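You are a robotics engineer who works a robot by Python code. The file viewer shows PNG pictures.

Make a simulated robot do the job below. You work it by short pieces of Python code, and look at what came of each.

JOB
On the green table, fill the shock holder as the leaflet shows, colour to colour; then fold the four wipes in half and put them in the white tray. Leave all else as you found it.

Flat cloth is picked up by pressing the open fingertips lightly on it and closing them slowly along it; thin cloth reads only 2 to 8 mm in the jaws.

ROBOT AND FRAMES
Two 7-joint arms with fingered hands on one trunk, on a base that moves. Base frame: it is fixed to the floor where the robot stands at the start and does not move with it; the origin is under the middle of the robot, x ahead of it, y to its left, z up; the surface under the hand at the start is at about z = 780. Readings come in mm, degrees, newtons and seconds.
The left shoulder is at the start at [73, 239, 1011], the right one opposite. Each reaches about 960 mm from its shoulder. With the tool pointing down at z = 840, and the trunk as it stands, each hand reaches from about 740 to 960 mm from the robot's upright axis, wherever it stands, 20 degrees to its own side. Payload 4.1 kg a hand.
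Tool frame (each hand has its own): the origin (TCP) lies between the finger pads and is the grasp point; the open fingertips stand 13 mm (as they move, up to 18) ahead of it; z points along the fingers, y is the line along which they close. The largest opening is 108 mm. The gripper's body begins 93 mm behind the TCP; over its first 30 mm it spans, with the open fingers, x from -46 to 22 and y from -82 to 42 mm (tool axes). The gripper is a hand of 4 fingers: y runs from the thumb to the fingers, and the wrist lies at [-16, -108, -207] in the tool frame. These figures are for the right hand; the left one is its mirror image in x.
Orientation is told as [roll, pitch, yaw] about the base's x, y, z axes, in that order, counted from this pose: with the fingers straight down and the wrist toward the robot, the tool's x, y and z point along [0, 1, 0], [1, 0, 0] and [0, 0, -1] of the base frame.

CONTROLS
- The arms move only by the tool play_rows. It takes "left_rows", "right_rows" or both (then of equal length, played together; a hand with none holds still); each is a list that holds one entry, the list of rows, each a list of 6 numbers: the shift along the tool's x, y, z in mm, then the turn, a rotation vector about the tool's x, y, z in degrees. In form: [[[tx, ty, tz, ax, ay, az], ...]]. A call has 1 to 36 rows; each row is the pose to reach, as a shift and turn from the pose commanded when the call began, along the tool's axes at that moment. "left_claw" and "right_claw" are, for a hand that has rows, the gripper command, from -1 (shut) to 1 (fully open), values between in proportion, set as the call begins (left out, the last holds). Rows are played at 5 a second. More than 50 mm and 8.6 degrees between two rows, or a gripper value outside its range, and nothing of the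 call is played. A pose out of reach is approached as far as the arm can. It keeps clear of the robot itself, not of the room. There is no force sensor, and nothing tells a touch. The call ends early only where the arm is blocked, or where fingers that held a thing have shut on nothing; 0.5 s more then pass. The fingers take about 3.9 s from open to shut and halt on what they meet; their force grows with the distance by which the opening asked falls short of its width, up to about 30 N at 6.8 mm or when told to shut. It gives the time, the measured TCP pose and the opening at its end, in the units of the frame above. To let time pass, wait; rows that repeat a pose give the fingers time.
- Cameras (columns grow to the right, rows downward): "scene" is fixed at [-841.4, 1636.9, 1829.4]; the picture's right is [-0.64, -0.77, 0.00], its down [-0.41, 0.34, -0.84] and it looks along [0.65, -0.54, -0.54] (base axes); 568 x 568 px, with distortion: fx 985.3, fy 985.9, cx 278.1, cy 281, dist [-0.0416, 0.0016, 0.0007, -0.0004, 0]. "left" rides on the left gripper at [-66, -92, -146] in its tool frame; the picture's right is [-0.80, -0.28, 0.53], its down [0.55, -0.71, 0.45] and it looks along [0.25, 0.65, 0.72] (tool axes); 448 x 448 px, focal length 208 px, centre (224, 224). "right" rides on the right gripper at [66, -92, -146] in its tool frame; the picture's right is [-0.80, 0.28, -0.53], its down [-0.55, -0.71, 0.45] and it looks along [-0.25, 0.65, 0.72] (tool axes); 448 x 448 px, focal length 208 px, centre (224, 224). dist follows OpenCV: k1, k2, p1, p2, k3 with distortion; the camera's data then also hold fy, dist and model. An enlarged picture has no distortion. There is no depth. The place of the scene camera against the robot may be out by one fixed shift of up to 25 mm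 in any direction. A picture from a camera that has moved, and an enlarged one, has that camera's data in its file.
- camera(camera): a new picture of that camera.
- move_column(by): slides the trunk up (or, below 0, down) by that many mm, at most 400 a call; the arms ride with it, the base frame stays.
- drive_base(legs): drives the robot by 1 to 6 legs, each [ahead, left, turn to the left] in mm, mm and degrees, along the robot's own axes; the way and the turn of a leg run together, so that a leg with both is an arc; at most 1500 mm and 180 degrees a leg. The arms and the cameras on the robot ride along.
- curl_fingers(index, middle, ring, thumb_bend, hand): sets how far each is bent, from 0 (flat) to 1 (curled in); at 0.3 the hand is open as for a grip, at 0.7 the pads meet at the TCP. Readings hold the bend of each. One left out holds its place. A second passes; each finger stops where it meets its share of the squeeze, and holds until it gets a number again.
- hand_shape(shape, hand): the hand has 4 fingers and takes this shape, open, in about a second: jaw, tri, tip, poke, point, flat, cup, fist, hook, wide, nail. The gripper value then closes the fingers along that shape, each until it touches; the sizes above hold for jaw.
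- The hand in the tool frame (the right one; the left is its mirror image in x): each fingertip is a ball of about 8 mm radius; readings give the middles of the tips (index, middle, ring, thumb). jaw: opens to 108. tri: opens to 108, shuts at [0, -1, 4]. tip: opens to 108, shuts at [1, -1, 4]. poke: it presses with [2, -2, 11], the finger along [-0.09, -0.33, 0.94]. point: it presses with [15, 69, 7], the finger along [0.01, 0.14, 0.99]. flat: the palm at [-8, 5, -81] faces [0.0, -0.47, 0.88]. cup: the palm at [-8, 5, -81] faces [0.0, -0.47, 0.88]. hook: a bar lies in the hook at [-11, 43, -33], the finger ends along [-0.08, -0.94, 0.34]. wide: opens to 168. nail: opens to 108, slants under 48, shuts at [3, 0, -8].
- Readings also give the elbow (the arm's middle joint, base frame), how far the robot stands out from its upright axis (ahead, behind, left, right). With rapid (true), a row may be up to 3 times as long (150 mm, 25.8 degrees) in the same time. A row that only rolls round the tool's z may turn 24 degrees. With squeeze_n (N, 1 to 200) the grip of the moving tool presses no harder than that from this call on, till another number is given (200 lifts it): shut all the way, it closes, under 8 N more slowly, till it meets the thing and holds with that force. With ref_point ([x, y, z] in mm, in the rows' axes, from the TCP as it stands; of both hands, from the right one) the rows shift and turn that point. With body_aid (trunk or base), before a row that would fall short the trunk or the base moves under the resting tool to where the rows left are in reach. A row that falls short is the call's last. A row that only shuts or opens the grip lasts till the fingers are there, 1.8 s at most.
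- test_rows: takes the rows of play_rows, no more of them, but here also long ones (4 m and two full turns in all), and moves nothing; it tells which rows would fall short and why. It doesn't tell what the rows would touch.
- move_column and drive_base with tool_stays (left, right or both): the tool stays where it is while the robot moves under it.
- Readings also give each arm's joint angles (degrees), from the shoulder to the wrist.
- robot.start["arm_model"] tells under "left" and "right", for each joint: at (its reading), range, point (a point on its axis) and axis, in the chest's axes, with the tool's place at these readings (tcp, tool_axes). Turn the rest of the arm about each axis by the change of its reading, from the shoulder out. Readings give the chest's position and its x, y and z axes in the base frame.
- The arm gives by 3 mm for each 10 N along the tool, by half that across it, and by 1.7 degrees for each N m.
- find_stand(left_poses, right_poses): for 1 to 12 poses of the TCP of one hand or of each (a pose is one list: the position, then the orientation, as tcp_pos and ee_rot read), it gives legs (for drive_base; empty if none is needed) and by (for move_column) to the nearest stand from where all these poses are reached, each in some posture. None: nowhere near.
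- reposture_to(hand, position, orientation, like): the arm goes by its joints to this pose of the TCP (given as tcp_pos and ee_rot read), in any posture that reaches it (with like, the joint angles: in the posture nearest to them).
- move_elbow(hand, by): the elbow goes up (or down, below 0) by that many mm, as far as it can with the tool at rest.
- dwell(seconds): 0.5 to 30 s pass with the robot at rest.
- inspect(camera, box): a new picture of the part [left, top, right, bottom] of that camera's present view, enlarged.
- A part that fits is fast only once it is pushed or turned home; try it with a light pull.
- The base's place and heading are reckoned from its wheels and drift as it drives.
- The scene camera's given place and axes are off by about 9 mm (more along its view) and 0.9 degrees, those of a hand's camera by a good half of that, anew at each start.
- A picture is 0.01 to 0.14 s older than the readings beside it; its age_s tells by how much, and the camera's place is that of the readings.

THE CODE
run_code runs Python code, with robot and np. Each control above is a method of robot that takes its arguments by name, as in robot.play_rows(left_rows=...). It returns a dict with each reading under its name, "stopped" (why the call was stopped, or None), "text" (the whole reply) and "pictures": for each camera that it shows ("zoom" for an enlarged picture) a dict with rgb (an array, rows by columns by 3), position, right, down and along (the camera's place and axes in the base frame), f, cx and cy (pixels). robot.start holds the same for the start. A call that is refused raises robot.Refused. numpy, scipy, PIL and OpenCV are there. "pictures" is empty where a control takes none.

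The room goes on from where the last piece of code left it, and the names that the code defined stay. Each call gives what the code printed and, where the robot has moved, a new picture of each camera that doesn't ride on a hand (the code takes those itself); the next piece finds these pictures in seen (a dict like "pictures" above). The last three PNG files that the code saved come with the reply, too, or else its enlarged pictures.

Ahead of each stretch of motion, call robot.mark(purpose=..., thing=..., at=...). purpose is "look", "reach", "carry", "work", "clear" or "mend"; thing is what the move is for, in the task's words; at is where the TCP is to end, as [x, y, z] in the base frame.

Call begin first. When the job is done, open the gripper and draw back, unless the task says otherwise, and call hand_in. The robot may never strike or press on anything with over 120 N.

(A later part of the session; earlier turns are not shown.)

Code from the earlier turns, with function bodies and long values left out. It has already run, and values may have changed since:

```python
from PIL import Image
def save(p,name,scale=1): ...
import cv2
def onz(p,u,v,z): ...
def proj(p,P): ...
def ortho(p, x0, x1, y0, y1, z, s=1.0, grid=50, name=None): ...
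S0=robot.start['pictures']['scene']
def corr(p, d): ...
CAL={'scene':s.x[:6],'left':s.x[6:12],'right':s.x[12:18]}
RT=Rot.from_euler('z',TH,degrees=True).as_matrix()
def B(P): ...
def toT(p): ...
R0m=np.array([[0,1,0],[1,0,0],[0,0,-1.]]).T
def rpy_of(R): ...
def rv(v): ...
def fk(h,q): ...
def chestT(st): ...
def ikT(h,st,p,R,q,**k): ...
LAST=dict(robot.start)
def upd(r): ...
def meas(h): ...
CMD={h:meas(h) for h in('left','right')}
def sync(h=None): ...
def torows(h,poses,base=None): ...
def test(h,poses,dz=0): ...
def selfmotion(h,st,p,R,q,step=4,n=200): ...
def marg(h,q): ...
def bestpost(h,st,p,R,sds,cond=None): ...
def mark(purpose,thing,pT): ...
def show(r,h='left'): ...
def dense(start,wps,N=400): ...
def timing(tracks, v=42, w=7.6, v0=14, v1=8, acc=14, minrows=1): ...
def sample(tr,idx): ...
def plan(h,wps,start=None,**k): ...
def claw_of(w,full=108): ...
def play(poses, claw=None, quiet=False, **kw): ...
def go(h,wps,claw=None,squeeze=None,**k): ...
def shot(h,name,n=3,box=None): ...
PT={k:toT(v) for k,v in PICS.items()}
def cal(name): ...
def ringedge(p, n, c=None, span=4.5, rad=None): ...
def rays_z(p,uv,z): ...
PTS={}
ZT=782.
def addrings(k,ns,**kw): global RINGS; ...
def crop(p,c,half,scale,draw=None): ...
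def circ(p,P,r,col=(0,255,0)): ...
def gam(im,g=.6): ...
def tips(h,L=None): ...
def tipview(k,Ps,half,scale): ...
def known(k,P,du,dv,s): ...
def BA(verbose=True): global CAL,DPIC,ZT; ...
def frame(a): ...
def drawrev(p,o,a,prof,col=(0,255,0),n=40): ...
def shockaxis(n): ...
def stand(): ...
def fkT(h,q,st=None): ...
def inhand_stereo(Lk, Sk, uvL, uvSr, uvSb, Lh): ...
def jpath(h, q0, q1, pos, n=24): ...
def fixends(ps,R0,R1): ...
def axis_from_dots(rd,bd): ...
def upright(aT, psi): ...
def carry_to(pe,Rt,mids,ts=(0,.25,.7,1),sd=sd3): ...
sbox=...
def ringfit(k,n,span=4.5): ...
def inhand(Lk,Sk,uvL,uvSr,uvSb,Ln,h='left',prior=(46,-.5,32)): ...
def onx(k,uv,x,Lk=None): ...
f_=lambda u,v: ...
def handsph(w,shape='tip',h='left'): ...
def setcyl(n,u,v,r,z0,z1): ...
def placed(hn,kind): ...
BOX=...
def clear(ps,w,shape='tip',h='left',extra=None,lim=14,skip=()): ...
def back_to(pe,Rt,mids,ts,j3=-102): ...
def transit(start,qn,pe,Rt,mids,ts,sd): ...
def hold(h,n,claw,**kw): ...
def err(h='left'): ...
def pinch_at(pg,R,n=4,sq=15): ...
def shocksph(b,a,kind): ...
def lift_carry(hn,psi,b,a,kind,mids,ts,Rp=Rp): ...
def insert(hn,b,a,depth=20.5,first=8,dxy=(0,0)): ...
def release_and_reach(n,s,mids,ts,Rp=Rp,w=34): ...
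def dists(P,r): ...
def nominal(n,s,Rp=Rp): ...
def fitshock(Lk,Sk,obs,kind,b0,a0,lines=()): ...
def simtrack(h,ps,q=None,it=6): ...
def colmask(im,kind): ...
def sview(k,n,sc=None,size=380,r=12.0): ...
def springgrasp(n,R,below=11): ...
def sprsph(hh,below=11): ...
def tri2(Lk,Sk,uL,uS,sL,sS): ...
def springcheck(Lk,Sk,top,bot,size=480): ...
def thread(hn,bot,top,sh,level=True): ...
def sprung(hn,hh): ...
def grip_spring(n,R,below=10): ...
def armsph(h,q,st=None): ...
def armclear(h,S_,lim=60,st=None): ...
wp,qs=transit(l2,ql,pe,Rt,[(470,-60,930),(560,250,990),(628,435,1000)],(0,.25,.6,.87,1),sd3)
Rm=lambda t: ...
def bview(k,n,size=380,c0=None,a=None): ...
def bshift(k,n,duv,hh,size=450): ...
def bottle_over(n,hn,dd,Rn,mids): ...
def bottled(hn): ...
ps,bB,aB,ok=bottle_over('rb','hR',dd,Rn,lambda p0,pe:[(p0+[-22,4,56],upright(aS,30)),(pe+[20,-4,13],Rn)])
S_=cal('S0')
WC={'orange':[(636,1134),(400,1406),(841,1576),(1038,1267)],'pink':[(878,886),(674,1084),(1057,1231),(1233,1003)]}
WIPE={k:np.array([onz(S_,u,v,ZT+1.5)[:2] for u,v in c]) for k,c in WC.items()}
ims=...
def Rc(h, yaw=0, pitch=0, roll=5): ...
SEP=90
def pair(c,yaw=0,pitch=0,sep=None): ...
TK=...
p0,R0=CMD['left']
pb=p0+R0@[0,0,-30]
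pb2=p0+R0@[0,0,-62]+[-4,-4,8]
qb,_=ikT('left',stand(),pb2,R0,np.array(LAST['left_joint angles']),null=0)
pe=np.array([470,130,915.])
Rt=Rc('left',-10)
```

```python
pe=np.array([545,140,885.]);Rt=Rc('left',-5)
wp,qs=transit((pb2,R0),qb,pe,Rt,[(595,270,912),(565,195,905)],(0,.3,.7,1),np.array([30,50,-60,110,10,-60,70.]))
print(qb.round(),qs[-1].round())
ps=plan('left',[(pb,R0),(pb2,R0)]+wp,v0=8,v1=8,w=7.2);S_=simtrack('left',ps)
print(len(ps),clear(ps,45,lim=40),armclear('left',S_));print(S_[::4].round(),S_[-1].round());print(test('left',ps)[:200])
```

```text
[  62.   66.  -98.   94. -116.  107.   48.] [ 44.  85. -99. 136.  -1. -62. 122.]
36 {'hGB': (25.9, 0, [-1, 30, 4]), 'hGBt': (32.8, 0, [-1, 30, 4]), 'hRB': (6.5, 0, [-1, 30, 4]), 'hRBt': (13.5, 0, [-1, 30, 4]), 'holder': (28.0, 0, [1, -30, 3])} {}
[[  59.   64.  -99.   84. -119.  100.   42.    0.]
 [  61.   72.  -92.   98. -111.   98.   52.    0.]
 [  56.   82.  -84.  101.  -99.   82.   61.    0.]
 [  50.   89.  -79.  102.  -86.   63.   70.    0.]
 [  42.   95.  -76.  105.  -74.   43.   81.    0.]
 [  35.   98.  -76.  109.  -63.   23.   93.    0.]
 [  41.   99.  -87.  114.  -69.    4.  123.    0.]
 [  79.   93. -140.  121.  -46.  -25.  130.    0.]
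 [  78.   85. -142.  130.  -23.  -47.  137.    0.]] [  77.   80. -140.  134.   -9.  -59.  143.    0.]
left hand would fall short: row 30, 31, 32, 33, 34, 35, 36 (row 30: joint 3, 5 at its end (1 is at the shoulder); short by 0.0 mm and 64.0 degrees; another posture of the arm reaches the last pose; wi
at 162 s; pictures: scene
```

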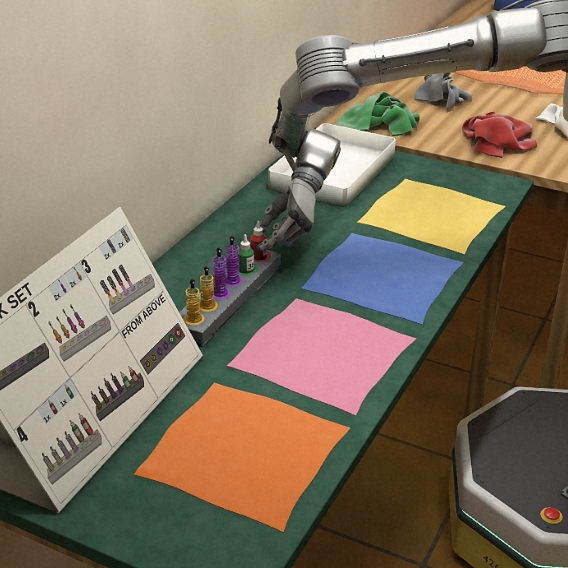

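```python
st2=(15,10,0,1283);pw=np.array([575,285,935.])
q1,e=ikT('left',st2,pw,R0,qb,null=0,it=80);print(q1.round(),e)
def jsim(h,st,q0,pe,Rt,sd,j3):
    L=selfmotion(h,st,pe,Rt,np.array(sd,float));qt=min(L,key=lambda q:abs(q[2]-j3));ps=[fkT(h,q0+(qt-q0)*t,st) for t in np.linspace(0,1,13)]
    print(h,qt.round(),'\n',np.array([p for p,_ in ps])[::2].round().tolist(),clear(ps,100,'jaw',h,lim=60));return qt
for z in(900,):
  for j3 in(-70,-45):
    jsim('left',st2,q1,np.array([440,90,z]),Rc('left',-4),[20,40,-50,120,0,-70,60],j3)
    jsim('right',st2,np.array(LAST['right_joint angles']),np.array([440,-150,z]),Rc('right',-4),[20,40,-50,120,0,-70,60],j3)
```

```text
[  79.   34. -102.   85. -111.  114.   45.] 1.5930494874744736e-06
left [ 26.  38. -70. 138.   1. -95.  81.] 
 [[575.0, 285.0, 935.0], [453.0, 124.0, 824.0], [364.0, -49.0, 869.0], [381.0, -140.0, 978.0], [463.0, -121.0, 1027.0], [503.0, -28.0, 978.0], [440.0, 90.0, 900.0]] {'table': (13.7, 2, [10, 58, 4])}
right [ 25.  51. -70. 142.   2. -91.  90.] 
 [[568.0, 37.0, 1281.0], [479.0, 132.0, 1226.0], [439.0, 169.0, 1267.0], [495.0, 137.0, 1286.0], [567.0, 56.0, 1201.0], [557.0, -46.0, 1043.0], [440.0, -150.0, 900.0]] {}
left [  3.  12. -44. 135. -11. -98.  42.] 
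 [[575.0, 285.0, 935.0], [431.0, 68.0, 812.0], [331.0, -141.0, 899.0], [377.0, -218.0, 1059.0], [498.0, -150.0, 1111.0], [541.0, -19.0, 1020.0], [440.0, 90.0, 900.0]] {'table': (0.9, 2, [-9, 58, 4])}
right [  4.  30. -45. 140.  -5. -97.  58.] 
 [[568.0, 37.0, 1281.0], [460.0, 156.0, 1231.0], [414.0, 194.0, 1306.0], [493.0, 138.0, 1354.0], [593.0, 30.0, 1261.0], [585.0, -75.0, 1069.0], [440.0, -150.0, 900.0]] {}
at 162 s; pictures: none, as the robot has not moved
```

```python
Rmid=wp[7][1];pw=np.array([515,205,945.])
ps=plan('left',[(pb,R0),(pb2,R0),(pw,Rmid)],v0=8,v1=6,w=7.2,acc=10);S_=simtrack('left',ps)
print(len(ps),clear(ps,45,lim=40),S_[-1].round());t=test('left',ps);print(t[:100])
q=S_[-1,:7]
for s_ in np.linspace(0,1,6)[1:]: q,e=ikT('left',(15*s_,10*s_,-23.4*(1-s_),1283),pw,Rmid,q,null=0)
print(q.round(),e);jsim('left',st2,q,np.array([440,100,925]),Rc('left',-4),[20,40,-50,120,0,-70,60],-70)
if 'short' not in t:
    mark('clear','red bottle',pw);r=hold('left',2,claw_of(45));r=play({'left':ps})
    save(shot('scene','S42',1,sbox(np.array([649,490,850.]),75)),'a.png',1.3)
```

```text
17 {'hGB': (24.1, 0, [-1, 30, 4]), 'hGBt': (31.2, 0, [-1, 30, 4]), 'hRB': (6.0, 0, [1, -30, 3]), 'hRBt': (13.3, 0, [-1, 30, 4]), 'holder': (26.5, 0, [1, -30, 3])} [ 48.  92. -72. 120. -90.  61.  94.   0.]
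every row is in reach
left fingertips at the last pose, as now bent (base frame): [[383.0, 380.0, 93
[ 63.  57. -73. 106. -94.  77.  92.] 3.321000847788576e-13
left [ 29.  41. -69. 142.   5. -98.  83.] 
 [[515.0, 205.0, 945.0], [455.0, 50.0, 969.0], [439.0, -44.0, 1050.0], [477.0, -65.0, 1108.0], [523.0, -32.0, 1091.0], [518.0, 29.0, 1010.0], [440.0, 100.0, 925.0]] {}
t 164.2 stopped None | left [646.7 357.4 847.2] err [-1.1 -1.   1.3] [-0.2 -0.1 -0.1] w 44.0 q [58.7, 64.1, -99.1, 82.9, -120.0, 99.3, 41.5] elb [ 511.7  354.  1224. ] chest [5.4, 2.1, 1282.4]
t 168.2 stopped None | left [513.8 204.6 946.1] err [-1.2 -0.4  1.1] [-0.  0. -0.] w 44.0 q [63.6, 92.7, -90.9, 121.3, -89.5, 55.4, 95.1] elb [ 424.2  469.1 1349. ] chest [4.7, 2.1, 1284.4]
at 168 s; pictures: scene, a.png
```

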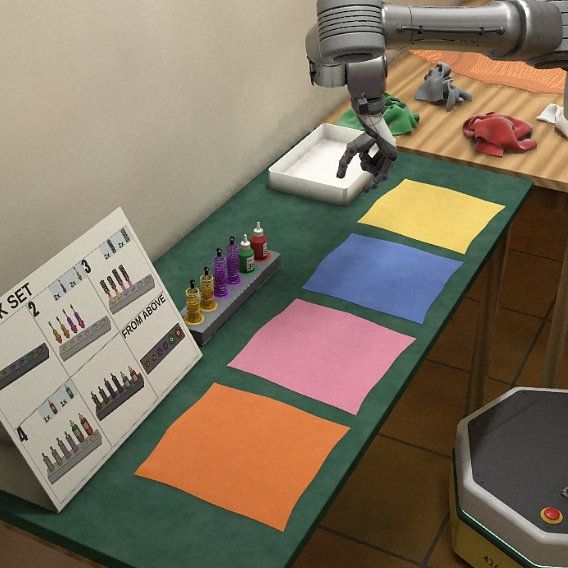

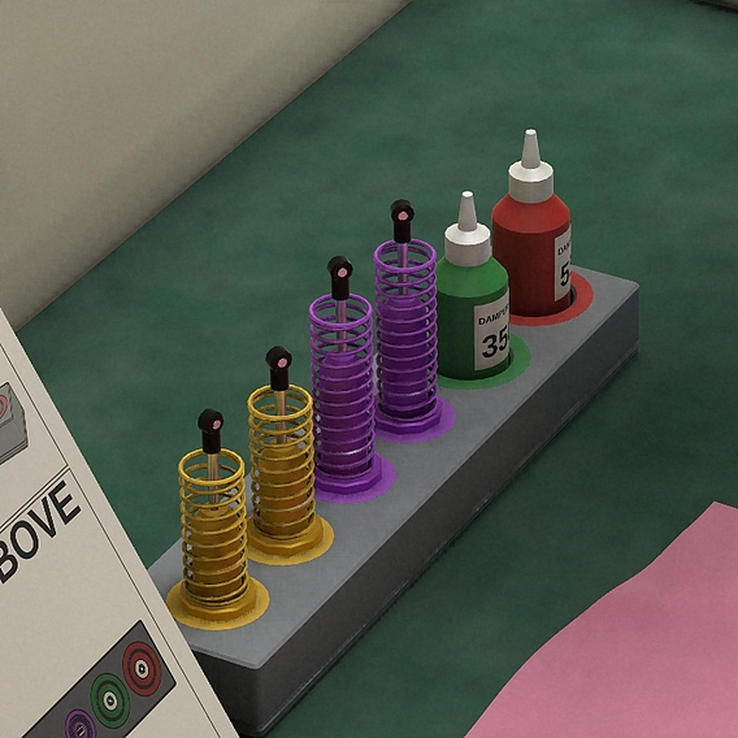

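```python
def robot_pose(x,y,z,h):
    c,Rc_=chestT(stand());return np.array([c[0],c[1],0])+Rc_@[x,y,z],Rc_@Rc(h)
tg={}
for h,(x,y,z) in dict(right=(480,-175,950),left=(470,120,935)).items():
    p,R=robot_pose(x,y,z,h);print(h,p.round());tg[h]=(p,R,jsim(h,stand(),np.array(LAST[h+'_joint angles']),p,R,[20,40,-50,120,0,-70,60],-62))
```

```text
right [ 376. -352.  950.]
right [ 32.  56. -62. 141.  17. -86.  85.] 
 [[523.0, -196.0, 1280.0], [474.0, -73.0, 1247.0], [455.0, -29.0, 1309.0], [503.0, -91.0, 1344.0], [549.0, -203.0, 1265.0], [514.0, -299.0, 1104.0], [376.0, -352.0, 950.0]] {}
left [484. -77. 935.]
left [ 29.  43. -62. 139.  11. -95.  81.] 
 [[513.0, 204.0, 950.0], [468.0, 33.0, 969.0], [457.0, -88.0, 1030.0], [488.0, -148.0, 1076.0], [529.0, -155.0, 1066.0], [535.0, -127.0, 1005.0], [484.0, -77.0, 935.0]] {}
at 168 s; pictures: none, as the robot has not moved
```

```python
mark('reach','yellow wipe',(416,-120,792))
for h in('right','left'):
    p,R,q=tg[h]
    if h=='left': mark('reach','yellow wipe',(416,60,792))
    r=upd(robot.reposture_to(hand=h,position=[float(v) for v in B(p)],orientation=[float(v) for v in rpy_of(RT@R)],like=[float(v) for v in q]))
    CMD[h]=(p,R);show(r,h)
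    if r['stopped']: break
else:
    r=upd(robot.hand_shape(shape='jaw',hand='left'))
    print(LAST['robot x, y, heading'],LAST['stands out'])
```

```text
t 172.8 stopped None | right [ 375.6 -351.7  949.9] err [ 0.1  0.1 -0.1] [-0.  -0.1  0. ] w 108.0 q [30.3, 55.1, -59.6, 141.9, 16.5, -87.6, 83.1] elb [  27.6 -580.7 1095. ] chest [3.7, 0.9, 1283.6]
t 176.8 stopped None | left [484.3 -77.7 935.2] err [ 0.2 -0.4  0.2] [-0.1 -0.1  0.1] w 44.0 q [28.1, 42.1, -59.7, 139.3, 10.2, -96.3, 79.5] elb [ 424.1  317.7 1031. ] chest [3.8, -0.3, 1282.8]
[-0.0, 2.8, -0.1] [570.0, 290.0, 540.0, 600.0]
at 178 s; pictures: scene
```

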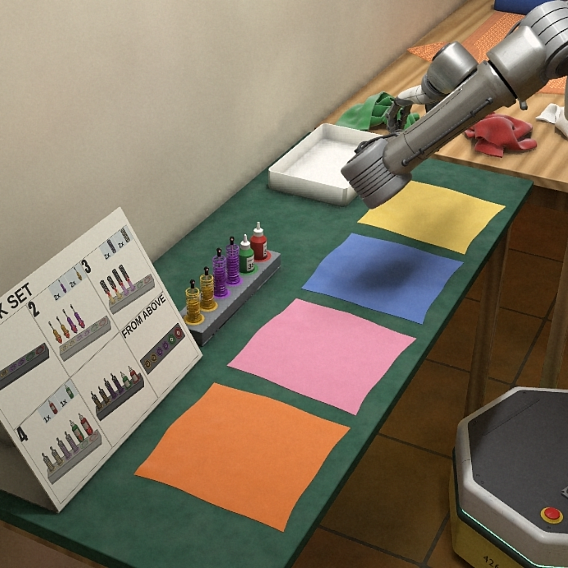

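```python
r=upd(robot.drive_base(legs=[[0,0,23.5]]));sync();STAND=1;show(r,'left');show(r,'right');print(LAST['robot x, y, heading'])
shot('left','L43',2);shot('right','R43',2)
def marks(im,x1,y1,s,pts,col=(255,0,0)):
    for u,v in pts: cv2.drawMarker(im,(int((y1-v)*s),int((x1-u)*s)),col,cv2.MARKER_CROSS,10,1)
    return im
allc=np.vstack(list(WIPE.values()))
Image.fromarray(np.hstack([marks(ortho(cal(k),260,830,-300,300,ZT+1.5,1.15,50),830,300,1.15,allc) for k in('L43','R43')])).save('a.png')
```

```text
t 179.4 stopped None | left [474.3 123.9 935.3] err [0. 0. 0.] [0. 0. 0.] w 105.5 q [28.1, 42.1, -59.7, 139.4, 10.1, -96.2, 79.5] elb [ 259.8  461.8 1031. ] chest [3.9, 0.6, 1282.8]
t 179.4 stopped None | right [ 485.6 -171.5  949.6] err [0. 0. 0.] [0. 0. 0.] w 108.0 q [30.4, 55.1, -59.5, 142.0, 16.6, -87.7, 83.1] elb [ 259.9 -520.  1094. ] chest [3.9, 0.6, 1282.8]
[-0.3, -0.4, 23.8]
at 179 s; pictures: scene, a.png
```

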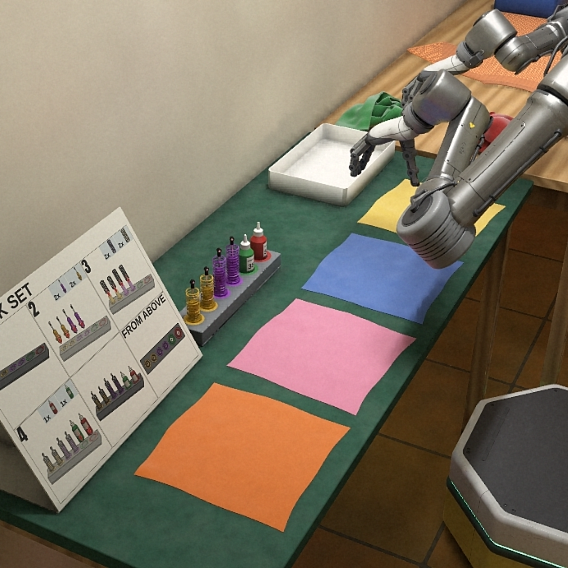

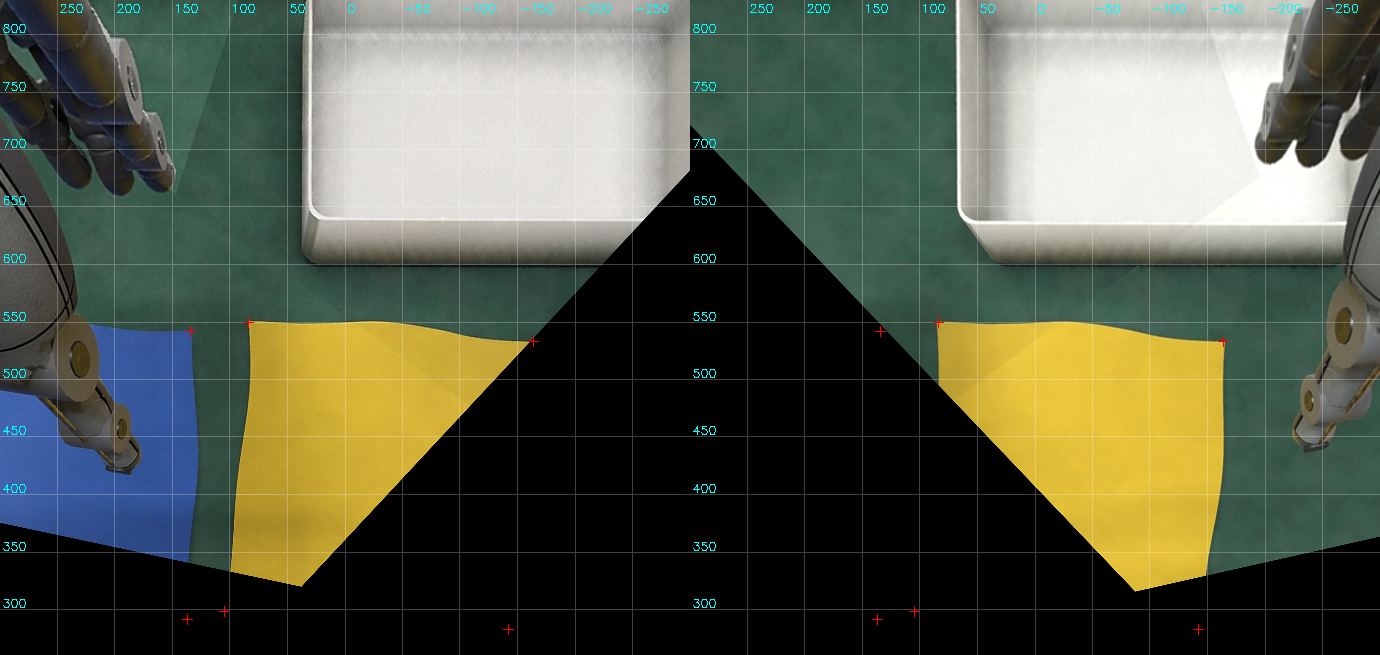

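```python
def outline(k,name,s=2.):
    w=WIPE[name];c=w.mean(0);x0,x1,y0,y1=c[0]-150,c[0]+150,c[1]-142,c[1]+142
    im=ortho(cal(k),x0,x1,y0,y1,ZT+1.5,s,0);lab=cv2.cvtColor(im,cv2.COLOR_RGB2HSV).astype(int);h0=np.median(lab[250:350,230:330,0])
    dh=np.minimum(abs(lab[...,0]-h0),180-abs(lab[...,0]-h0));m=((dh<12)&(lab[...,1]>60)&(lab[...,2]>70)).astype(np.uint8)
    n,L,stt,_=cv2.connectedComponentsWithStats(m);m=L==1+np.argmax(stt[1:,4]);I,J=np.nonzero(m);return np.c_[x1-(I+.5)/s,y1-(J+.5)/s]
shot('scene','S44',2,[120,220,480,545])
MID={}
for name,k in(('yellow','S40'),('blue','S42x'),('pink','S44'),('orange','S44')):
    P=outline('S0' if 0 else ('S0b' if 0 else k) if k in PT else 'S40',name) if name!='blue' else None
    w=WIPE[name];e=(w[1]+w[2]-w[0]-w[3]);e/=np.linalg.norm(e);f=np.array([e[1],-e[0]]);c=w.mean(0);yaw=np.degrees(np.arctan2(-e[0],e[1]))
    if P is None:
        PT['Sx']=toT(dict(S0,cam='scene'));P=None;off=[0,0]
    else:
        a=(P-c)@f;b=(P-c)@e;off=[(a[abs(b-s)<22].max()+a[abs(b-s)<22].min())/2 for s in(100,-100)];print(name,'area',len(P)/4,'mean',a.mean().round(1),b.mean().round(1),'edges',[(np.percentile(a[abs(b-s)<3],[0,100])).round().tolist() for s in(-115,-60,0,60,115)])
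    MID[name]=(c,yaw);print(name,c,round(yaw,1),np.round(off,1))
def plan2(wps,**k):
    tr={h:dense(CMD[h],[w[h] for w in wps]) for h in('left','right')};idx=timing(list(tr.values()),**k)
    return {h:sample(tr[h],idx) for h in tr}
def test2(ps):
    return robot.test_rows(**{h+'_rows':[torows(h,p)] for h,p in ps.items()})['text']
```

```text
yellow area 62807.75 mean 4.6 -2.6 edges [[-127.0, 126.0], [-120.0, 129.0], [-120.0, 135.0], [-118.0, 130.0], [-124.0, 128.0]]
yellow [415.9 -29.5] -3.7 [ 1.8 -0.2]
blue [416.3 260.6] 0.1 [0 0]
pink area 61680.5 mean 4.4 -2.9 edges [[-126.0, 125.0], [-119.0, 127.0], [-120.0, 133.0], [-118.0, 128.0], [-123.0, 127.0]]
pink [416.7 550.5] -2.9 [ 1.7 -0.2]
orange area 62394.75 mean 4.2 -3.2 edges [[-126.0, 125.0], [-120.0, 128.0], [-120.0, 134.0], [-118.0, 129.0], [-124.0, 128.0]]
orange [417.1 840.9] 1.2 [ 1.8 -0.3]
at 179 s; pictures: 299_zoom.png, 300_zoom.png, 301_zoom.png
```

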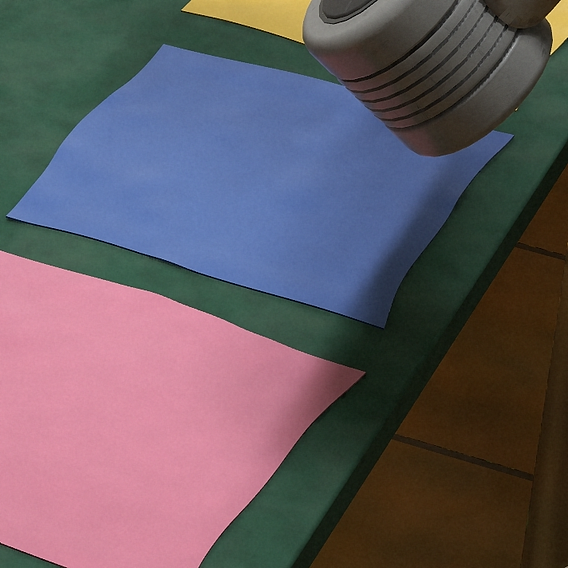

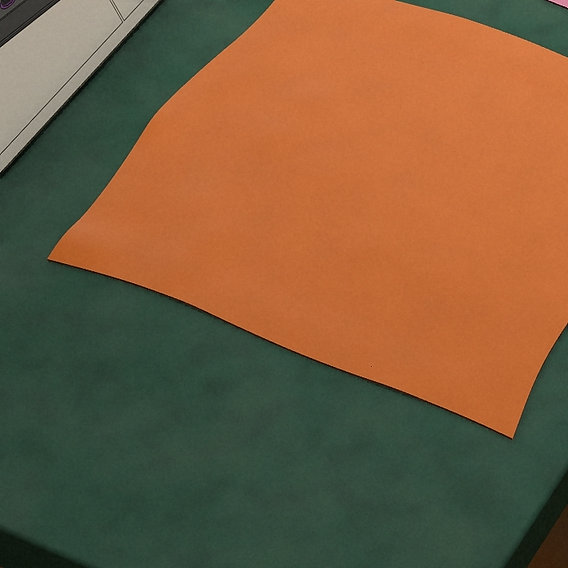

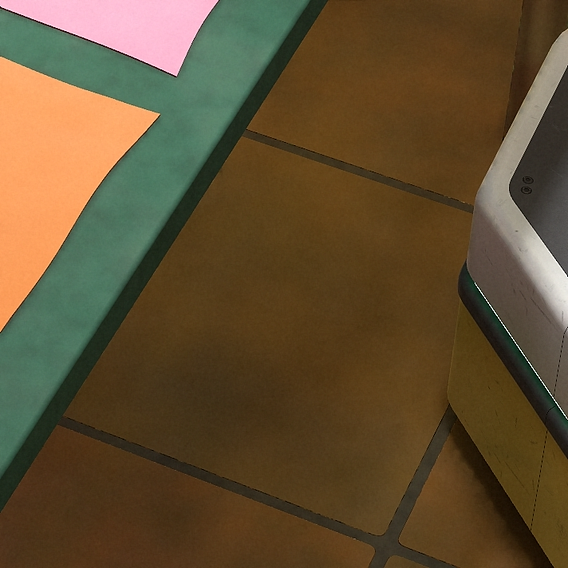

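```python
SEP=86
def wc(name): c,yaw=MID[name];return c+[2.5,-2],yaw
c,yaw=wc('yellow')
ps=plan2([pair([c[0]+12,c[1],868],yaw),pair([*c,816],yaw)],v=30,v0=8,v1=5,acc=7)
ext={h:p+[pair([*c,790],yaw)[h]] for h,p in ps.items()};t=test2(ext);print(len(ps['left']),t[:300])
for h in ps: print(simtrack(h,ext[h])[-1].round())
if 'short' not in t:
    mark('reach','yellow wipe',pair([*c,791],yaw)['left'][0]);r=play(ps,claw=claw_of(60))
    for h in ps: print(h,LAST[h+'_fingertips'],tips(h)[:,2])
    save(shot('left','L45',1,[100,130,448,448]),'a.png',1.3)
```

```text
9 every row is in reach
left fingertips at the last pose, as now bent (base frame): [[428.0, 230.0, 787.0], [423.0, 249.0, 785.0], [417.0, 265.0, 788.0], [308.0, 204.0, 787.0]]
right fingertips at the last pose, as now bent (base frame): [[479.0, 87.0, 787.0], [487.0, 69.0, 785.0], [493.0, 52.0, 788.0
[ 20.  33. -75. 121.  -9. -81.  84.   0.]
[ 18.  42. -77. 126. -11. -83.  93.   0.]
t 182.3 stopped None | left [423.7  54.2 815.9] err [-0.3 -0.1 -0.1] [-0.  -0.1 -0. ] w 60.0 q [21.1, 33.1, -74.4, 125.5, -7.6, -85.9, 82.2] elb [218.9 415.2 974. ] chest [3.1, 0.9, 1282.6]
t 182.3 stopped None | right [ 413.2 -116.2  816.3] err [0.4 1.1 0.3] [ 0.1 -0.  -0.1] w 59.9 q [19.5, 42.4, -75.8, 130.3, -9.3, -86.5, 91.7] elb [ 207.7 -466.9 1003.1] chest [3.1, 0.9, 1282.6]
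left [[-8.8, 37.3, 4.3], [9.4, 37.7, 2.9], [26.8, 37.8, -0.1], [3.7, -38.1, 3.1]] [812.4 812.3 813.7 812.4]
right [[8.9, 37.9, 3.9], [-9.9, 38.5, 4.5], [-26.5, 37.6, 0.2], [-4.2, -37.2, 2.9]] [813.2 810.9 813.7 813. ]
at 182 s; pictures: scene, a.png
```

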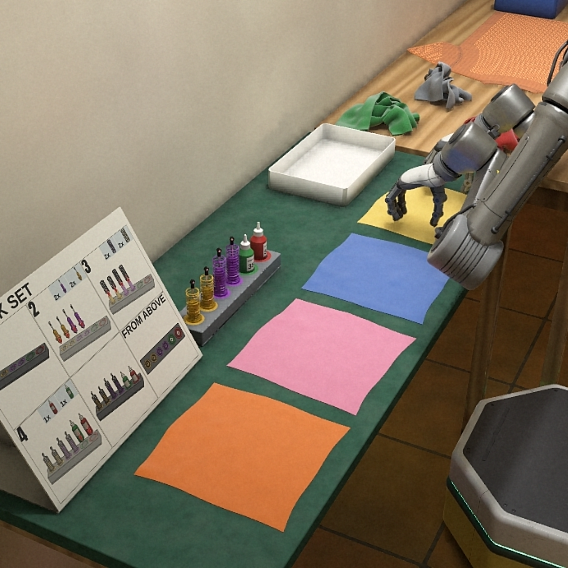

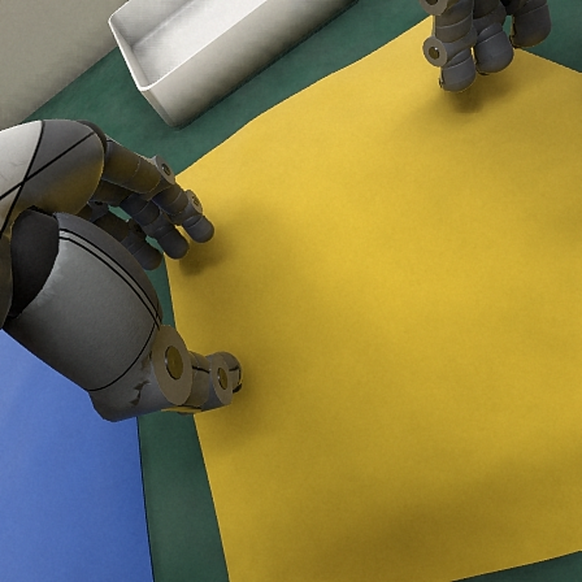

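```python
def press_pinch(c,yaw,z=791.5,sq=20):
    tg_=pair([*c,z],yaw);tg_={h:(p-err(h)*[1,1,.5],R) for h,(p,R) in tg_.items()}
    r=play(plan2([tg_],v=9,v0=6,v1=2.5,acc=3))
    for h in tg_: print(h,tips(h)[:,2])
    mark('work','wipe: pinch its middle line',tg_['left'][0])
    r=play({h:[CMD[h]]*7 for h in CMD},claw=-1,squeeze_n=sq)
    for h in tg_: print(h,LAST[h+'_fingertips'],tips(h)[:,2])
press_pinch(c,yaw)
save(shot('left','L46',1,[100,130,448,448]),'a.png',1.3)
save(shot('scene','S46',1,sbox(np.array([417,-30,810.]),75)),'b.png',1.2)
```

```text
t 183.6 stopped None | left [424.9  54.4 793.5] err [ 0.6 -0.1  1.9] [-0.  -0.4 -0. ] w 60.1 q [20.4, 33.1, -75.5, 121.8, -9.3, -82.1, 83.5] elb [213.5 415.4 972. ] chest [2.2, 0.7, 1283.1]
t 183.6 stopped None | right [ 413.3 -116.8  794.2] err [0.8 1.6 2.8] [-0.  -0.5 -0.2] w 60.0 q [18.1, 41.9, -76.3, 126.5, -11.4, -83.1, 92.4] elb [ 198.6 -465.1  998. ] chest [2.2, 0.7, 1283.1]
left [790.2 790.1 791.5 789.8]
right [791.4 790.1 792.  790.6]
STOPPED time: 187.4
left_tcp_pos: [368.2, 218.6, 794.0]
left_ee_rot: [-5.0, -0.4, 19.7]
left_grip_width: 7.4
left_shape: jaw
left_bend: [0.71, 0.54, 0.7, 0.69]
left_fingertips: [[-9.2, 0.6, 3.6], [9.8, 29.1, 4.5], [28.6, 6.8, 0.9], [-0.8, -10.7, 3.8]]
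left_joint angles: [20.5, 33.1, -75.4, 121.9, -9.1, -82.3, 83.4]
left_elbow: [31.0, 466.0, 972.0]
right_tcp_pos: [425.1, 56.2, 795.0]
right_ee_rot: [5.1, -0.4, 19.6]
right_grip_width: 7.0
right_shape: jaw
right_bend: [0.7, 0.49, 0.71, 0.7]
right_fingertips: [[8.9, 2.5, 3.8], [-9.0, 35.8, 3.6], [-27.1, 0.9, 1.4], [1.5, -7.7, 3.3]]
right_joint angles: [18.
t 187.4 stopped stopped in row 1 (right hand): the held thing left the tool; the commanded pose is now the measured one | left [424.7  54.4 794. ] err [ 0.5 -0.1  2.4] [-0.  -0.4 -0. ] w 7.4 q [20.5, 33.1, -75.4, 121.9, -9.1, -82.3, 83.4] elb [213.5 415.4 972. ] chest [2.1, 0.7, 1282.9]
t 187.4 stopped stopped in row 1 (right hand): the held thing left the tool; the commanded pose is now the measured one | right [ 412.5 -117.2  795. ] err [-0.1  1.2  3.6] [ 0.1 -0.4 -0.1] w 7.0 q [18.0, 42.0, -76.3, 126.8, -11.3, -83.2, 92.3] elb [ 198.6 -465.1  998. ] chest [2.1, 0.7, 1282.9]
left [[-9.2, 0.6, 3.6], [9.8, 29.1, 4.5], [28.6, 6.8, 0.9], [-0.8, -10.7, 3.8]] [791.2 788.9 790.7 790.2]
right [[8.9, 2.5, 3.8], [-9.0, 35.8, 3.6], [-27.1, 0.9, 1.4], [1.5, -7.7, 3.3]] [792.  790.9 791.2 791.8]
at 188 s; pictures: scene, a.png, b.png
```

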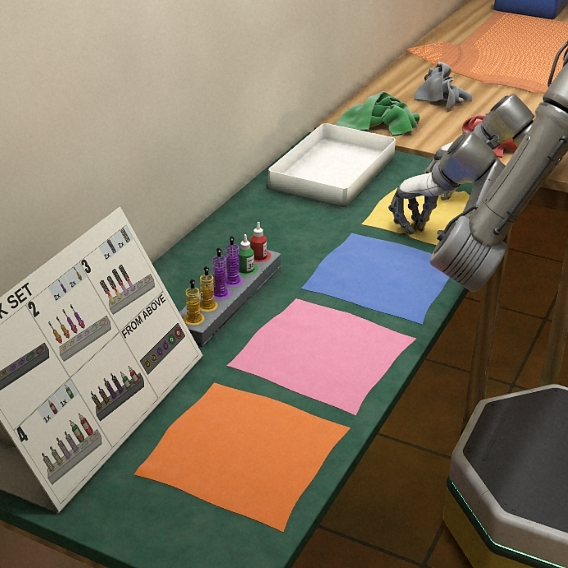

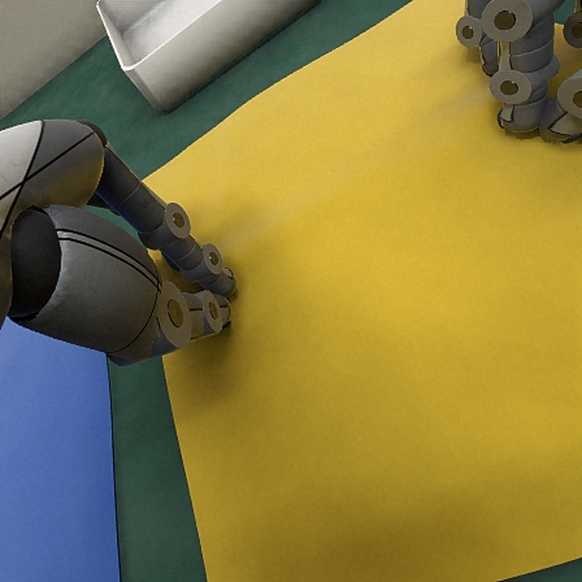

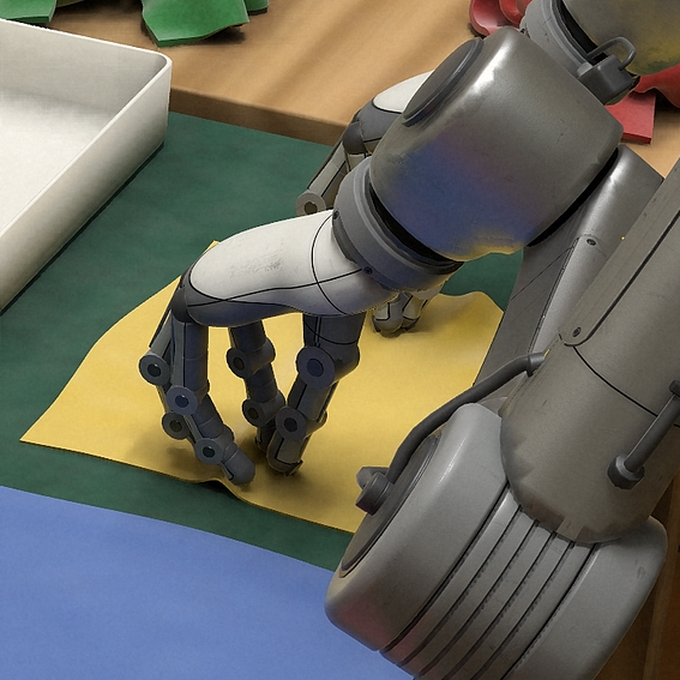

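```python
sync()
def hbox(cam,P,half):
    p=toT(dict(robot.camera(camera=cam)['pictures'][cam],cam=cam));c=proj(corr(p,CAL[cam]),P)[0]
    x,y=int(np.clip(c[0]-half,0,448-2*half)),int(np.clip(c[1]-half,0,448-2*half));return [x,y,x+2*half,y+2*half]
def crossview(half=45):
    a=shot('left','tmpL',1,hbox('left',meas('right')[0]+[5,0,-5],half));b=shot('right','tmpR',1,hbox('right',meas('left')[0]+[5,0,-5],half))
    Image.fromarray(np.hstack([cv2.resize(gam(x['rgb'],.8),(520,520)) for x in(a,b)])).save('a.png')
crossview()
save(shot('scene','S47',1,sbox(meas('left')[0]+[5,10,0],24)),'b.png',1.2)
```

```text
at 190 s; pictures: a.png, b.png
```

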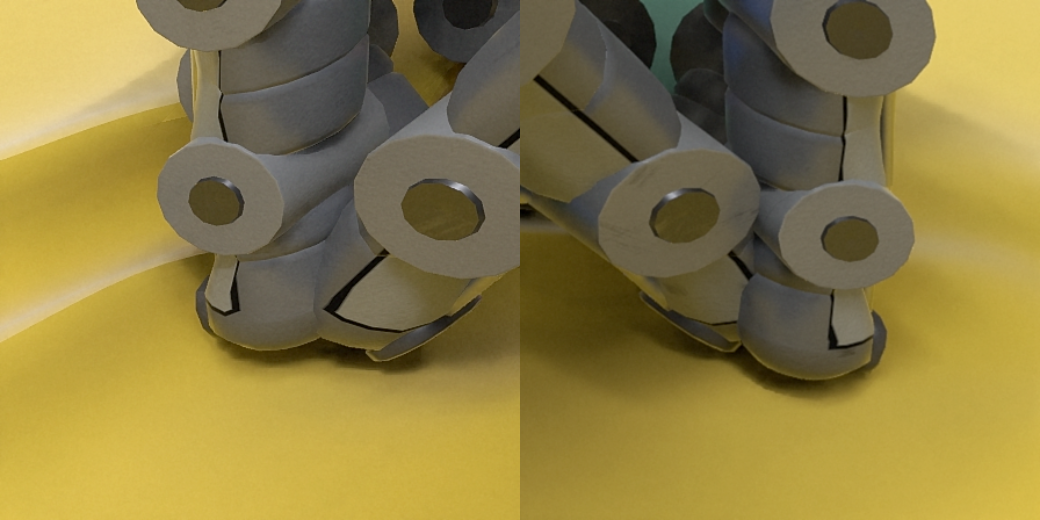

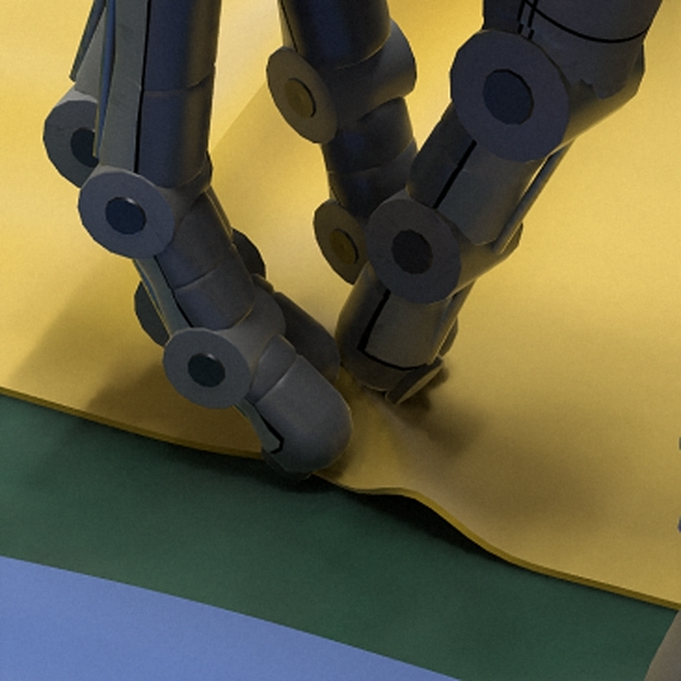

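```python
r=upd(robot.dwell(seconds=.5))
for h in CMD: show(r,h);print(LAST[h+'_fingertips'],LAST[h+'_bend'],tips(h)[:,2])
shot('left','L48',2);shot('right','R48',2)
Image.fromarray(np.hstack([marks(ortho(cal(k),270,580,-190,130,ZT+1.5,1.8,50),580,130,1.8,allc) for k in('L48','R48')])).save('a.png')
```

```text
t 190.5 stopped None | left [424.2  54.3 792.8] err [-0.6 -0.1 -1.2] [-0.1  0.3 -0. ] w 0.0 q [20.4, 33.1, -75.4, 121.9, -9.0, -82.1, 83.4] elb [213.9 416.3 972. ] chest [2.5, 0.5, 1282.9]
[[-11.8, 5.5, 4.2], [8.9, 14.8, 1.0], [28.3, 4.3, -0.6], [-2.9, 2.9, 2.7]] [0.65, 0.68, 0.71, 0.7] [789.7 791.  790.9 790.4]
t 190.5 stopped None | right [ 412.9 -117.1  796.2] err [0.4 0.2 1.2] [ 0.1 -0.1  0. ] w 0.0 q [18.0, 42.1, -76.2, 126.9, -11.4, -83.2, 92.3] elb [ 198.2 -466.   999. ] chest [2.5, 0.5, 1282.9]
[[9.0, 7.4, 5.2], [-9.2, 16.4, 3.4], [-27.2, 4.9, -0.5], [3.4, 1.1, 2.2]] [0.66, 0.65, 0.71, 0.7] [791.9 792.1 794.3 794.3]
at 190 s; pictures: scene, a.png
```

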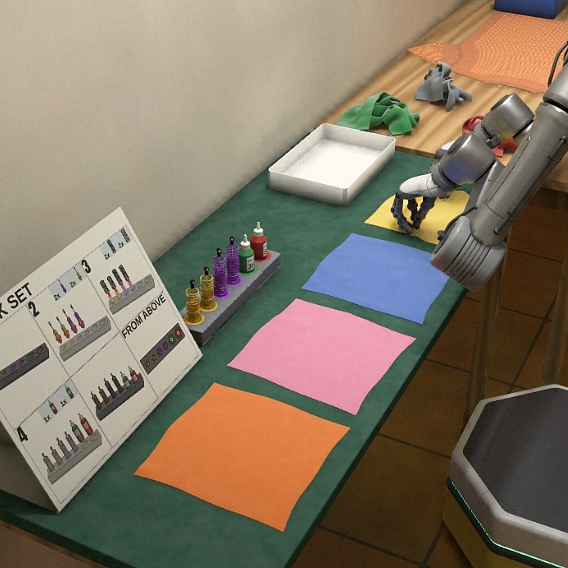

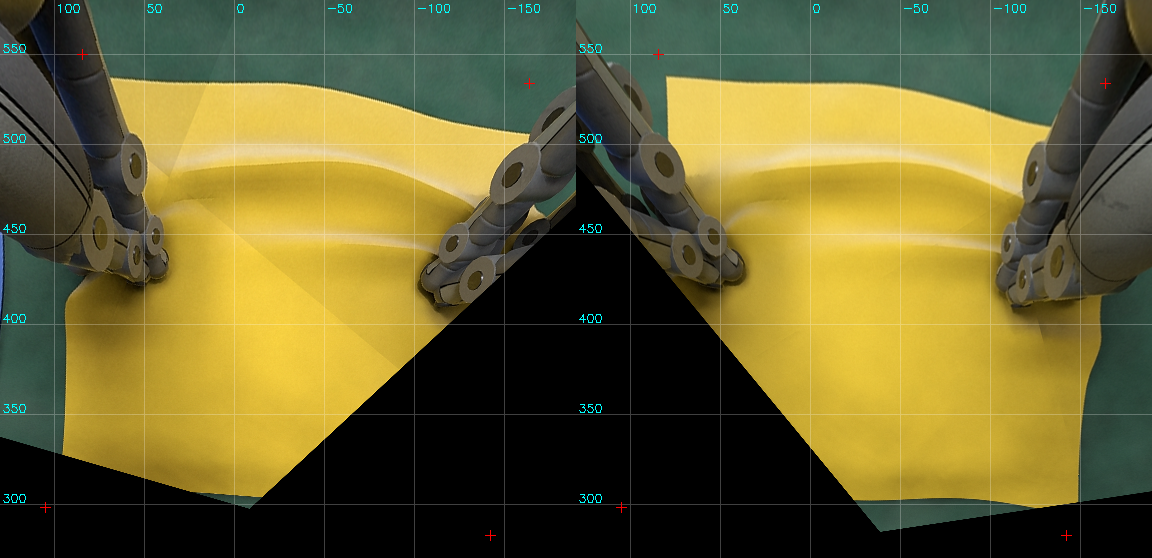

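```python
sync()
tg_=pair([425.5,-31.5,0],-2.4)
def atz(tg_,zl,zr=None): return {h:(np.r_[p[:2],zl if h=='left' or zr is None else zr],R) for h,(p,R) in tg_.items()}
mark('mend','yellow wipe',atz(tg_,791)['left'][0])
r=play(plan2([atz(tg_,812)],v=10,v0=6,v1=5,acc=4),quiet=True)
for h in CMD: r=upd(robot.hand_shape(shape='tip',hand=h))
r=play(plan2([atz(tg_,802,803)],v=3,v0=1,v1=1,acc=1,minrows=8),claw=claw_of(60))
for h in CMD: print(LAST[h+'_fingertips'],tips(h)[:,2])
crossview(60)
```

```text
t 196.9 stopped None | left [429.9  54.9 802. ] err [ 0.8  0.4 -0. ] [ 0.2 -0.3  0. ] w 58.8 q [20.6, 32.4, -74.3, 122.6, -8.7, -84.4, 83.1] elb [216.4 411.9 971. ] chest [3.1, 0.9, 1282.8]
t 196.9 stopped None | right [ 421.9 -117.6  800.9] err [-0.  -0.2 -2.1] [-0.1  0.2  0.1] w 63.4 q [19.2, 42.5, -75.1, 127.2, -8.7, -82.5, 90.3] elb [ 206.3 -467.4 1003. ] chest [3.1, 0.9, 1282.8]
[[-0.4, 36.3, 3.9], [9.7, -4.1, -51.0], [27.3, -7.7, -59.4], [3.9, -38.5, 3.0]] [798.3 852.  858.9 798.5]
[[-0.1, 37.8, 4.5], [-8.8, -4.2, -51.2], [-26.6, -7.9, -60.2], [-3.9, -38.6, 2.7]] [796.3 851.2 858.6 798. ]
at 197 s; pictures: scene, a.png
```

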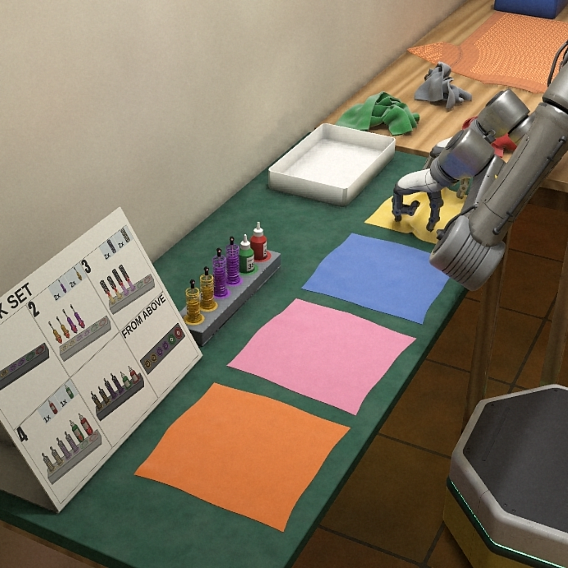

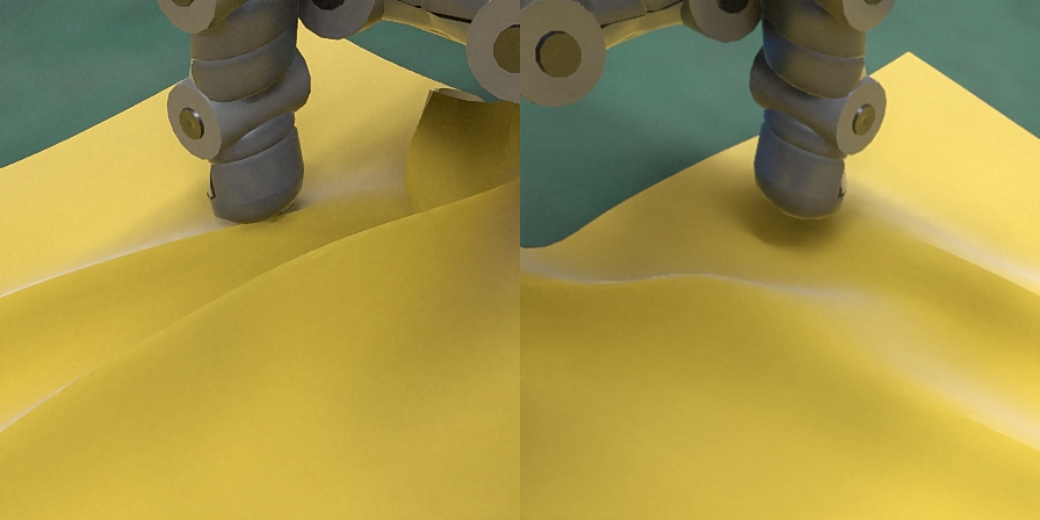

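```python
sync()
def press_pinch(tg_,zl=790.6,zr=791.2,sq=25,name='wipe'):
    t2={h:(p-err(h),R) for h,(p,R) in atz(tg_,zl,zr).items()}
    r=play(plan2([t2],v=7,v0=5,v1=2.5,acc=3))
    for h in t2: print(h,tips(h)[[0,3],2])
    mark('work',name,t2['left'][0])
    r=play({h:[CMD[h]]*7 for h in CMD},claw=-1,squeeze_n=sq,quiet=True)
    if r['stopped']: sync()
    for h in t2: print(h,meas(h)[0],'w',LAST[h+'_grip_width'],LAST[h+'_fingertips'][0],LAST[h+'_fingertips'][3],tips(h)[[0,3],2])
press_pinch(tg_,name='yellow wipe')
crossview(60)
```

```text
t 198.0 stopped None | left [429.2  54.1 793.5] err [ 0.1 -0.3  2.9] [-0.  -0.1 -0.1] w 61.7 q [20.1, 32.2, -74.3, 121.1, -8.9, -82.7, 83.3] elb [212.9 411.3 970. ] chest [1.9, 0.3, 1283.5]
t 198.0 stopped None | right [ 421.1 -117.2  793.5] err [-0.8  0.2  2.3] [-0.  -0.1 -0.2] w 50.2 q [19.2, 42.3, -75.9, 125.8, -9.6, -81.5, 91.4] elb [ 205.8 -466.1 1003. ] chest [1.9, 0.3, 1283.5]
left [788.6 790.1]
right [790.7 791.7]
left [428.8  54.4 791.2] w 14.4 [-2.4, 6.3, 0.8] [-0.8, -10.0, 0.8] [790.6 790.5]
right [ 421.8 -116.6  792.9] w 12.4 [3.0, 3.9, 0.7] [1.2, -10.3, 1.4] [792.5 791.6]
at 200 s; pictures: scene, a.png
```

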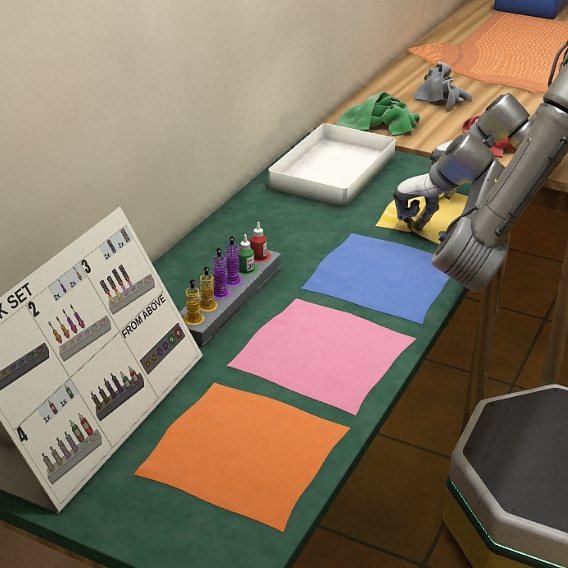

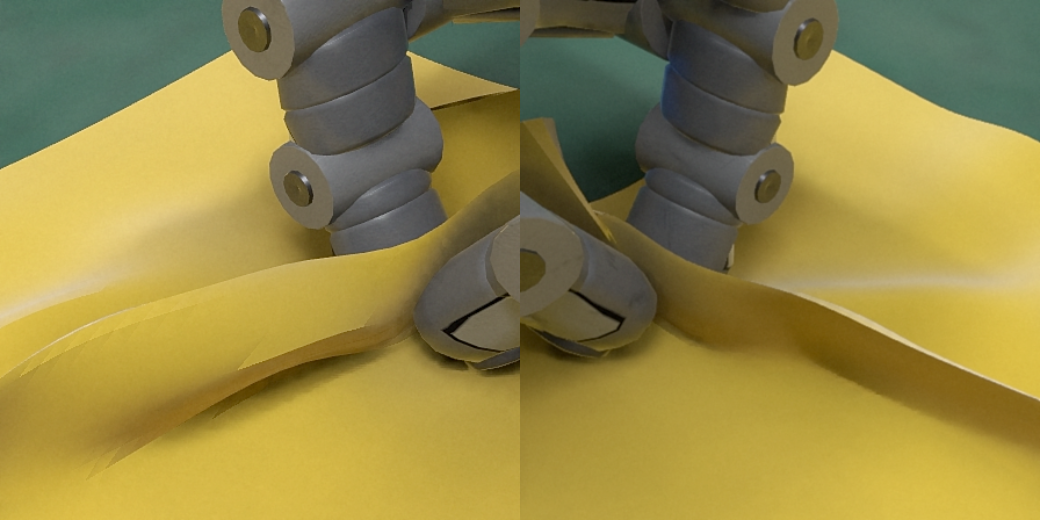

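```python
c=np.array([425.5,-31.5])
ps=plan2([pair([*c,830],-2.4,0,SEP+1),pair([c[0]+6,c[1],885],-2,5,SEP+1.5),pair([c[0]+40,c[1]-12,925],-1,10,SEP+1.5)],v=20,v0=5,v1=8,acc=5)
t=test2(ps);print(len(ps['left']),t[:120])
if 'short' not in t:
    mark('work','yellow wipe: fold in half',ps['left'][-1][0]);r=play(ps)
    for h in CMD: print(LAST[h+'_fingertips'][0],LAST[h+'_fingertips'][3])
    save(shot('scene','S50',1,sbox(np.array([470,-40,860.]),75)),'a.png',1.3)
    a=shot('left','L50',1,[100,60,448,408]);b=shot('right','R50',1,[0,60,348,408]);Image.fromarray(np.hstack([a['rgb'],b['rgb']])).save('b.png')
```

```text
10 every row is in reach
left fingertips at the last pose, as now bent (base frame): [[417.0, 226.0, 923.0], [414.0, 243.0,
t 203.4 stopped None | left [466.6  43.6 925.1] err [-0.4 -0.4  0.1] [-0.1  0.1 -0.2] w 10.0 q [33.6, 28.4, -59.6, 132.0, 20.0, -105.5, 79.8] elb [ 303.9  377.4 1007. ] chest [4.1, 1.0, 1283.5]
t 203.4 stopped None | right [ 463.2 -131.2  924.4] err [-0.8 -0.3 -0.6] [-0.  -0.2 -0.4] w 1.3 q [32.5, 46.6, -60.3, 139.3, 24.6, -96.2, 85.3] elb [ 284.8 -477.4 1064. ] chest [4.1, 1.0, 1283.5]
[-2.2, 7.2, 1.8] [-1.1, -9.6, 0.3]
[1.3, 3.2, 3.1] [0.5, -11.2, 3.1]
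at 204 s; pictures: scene, a.png, b.png
```

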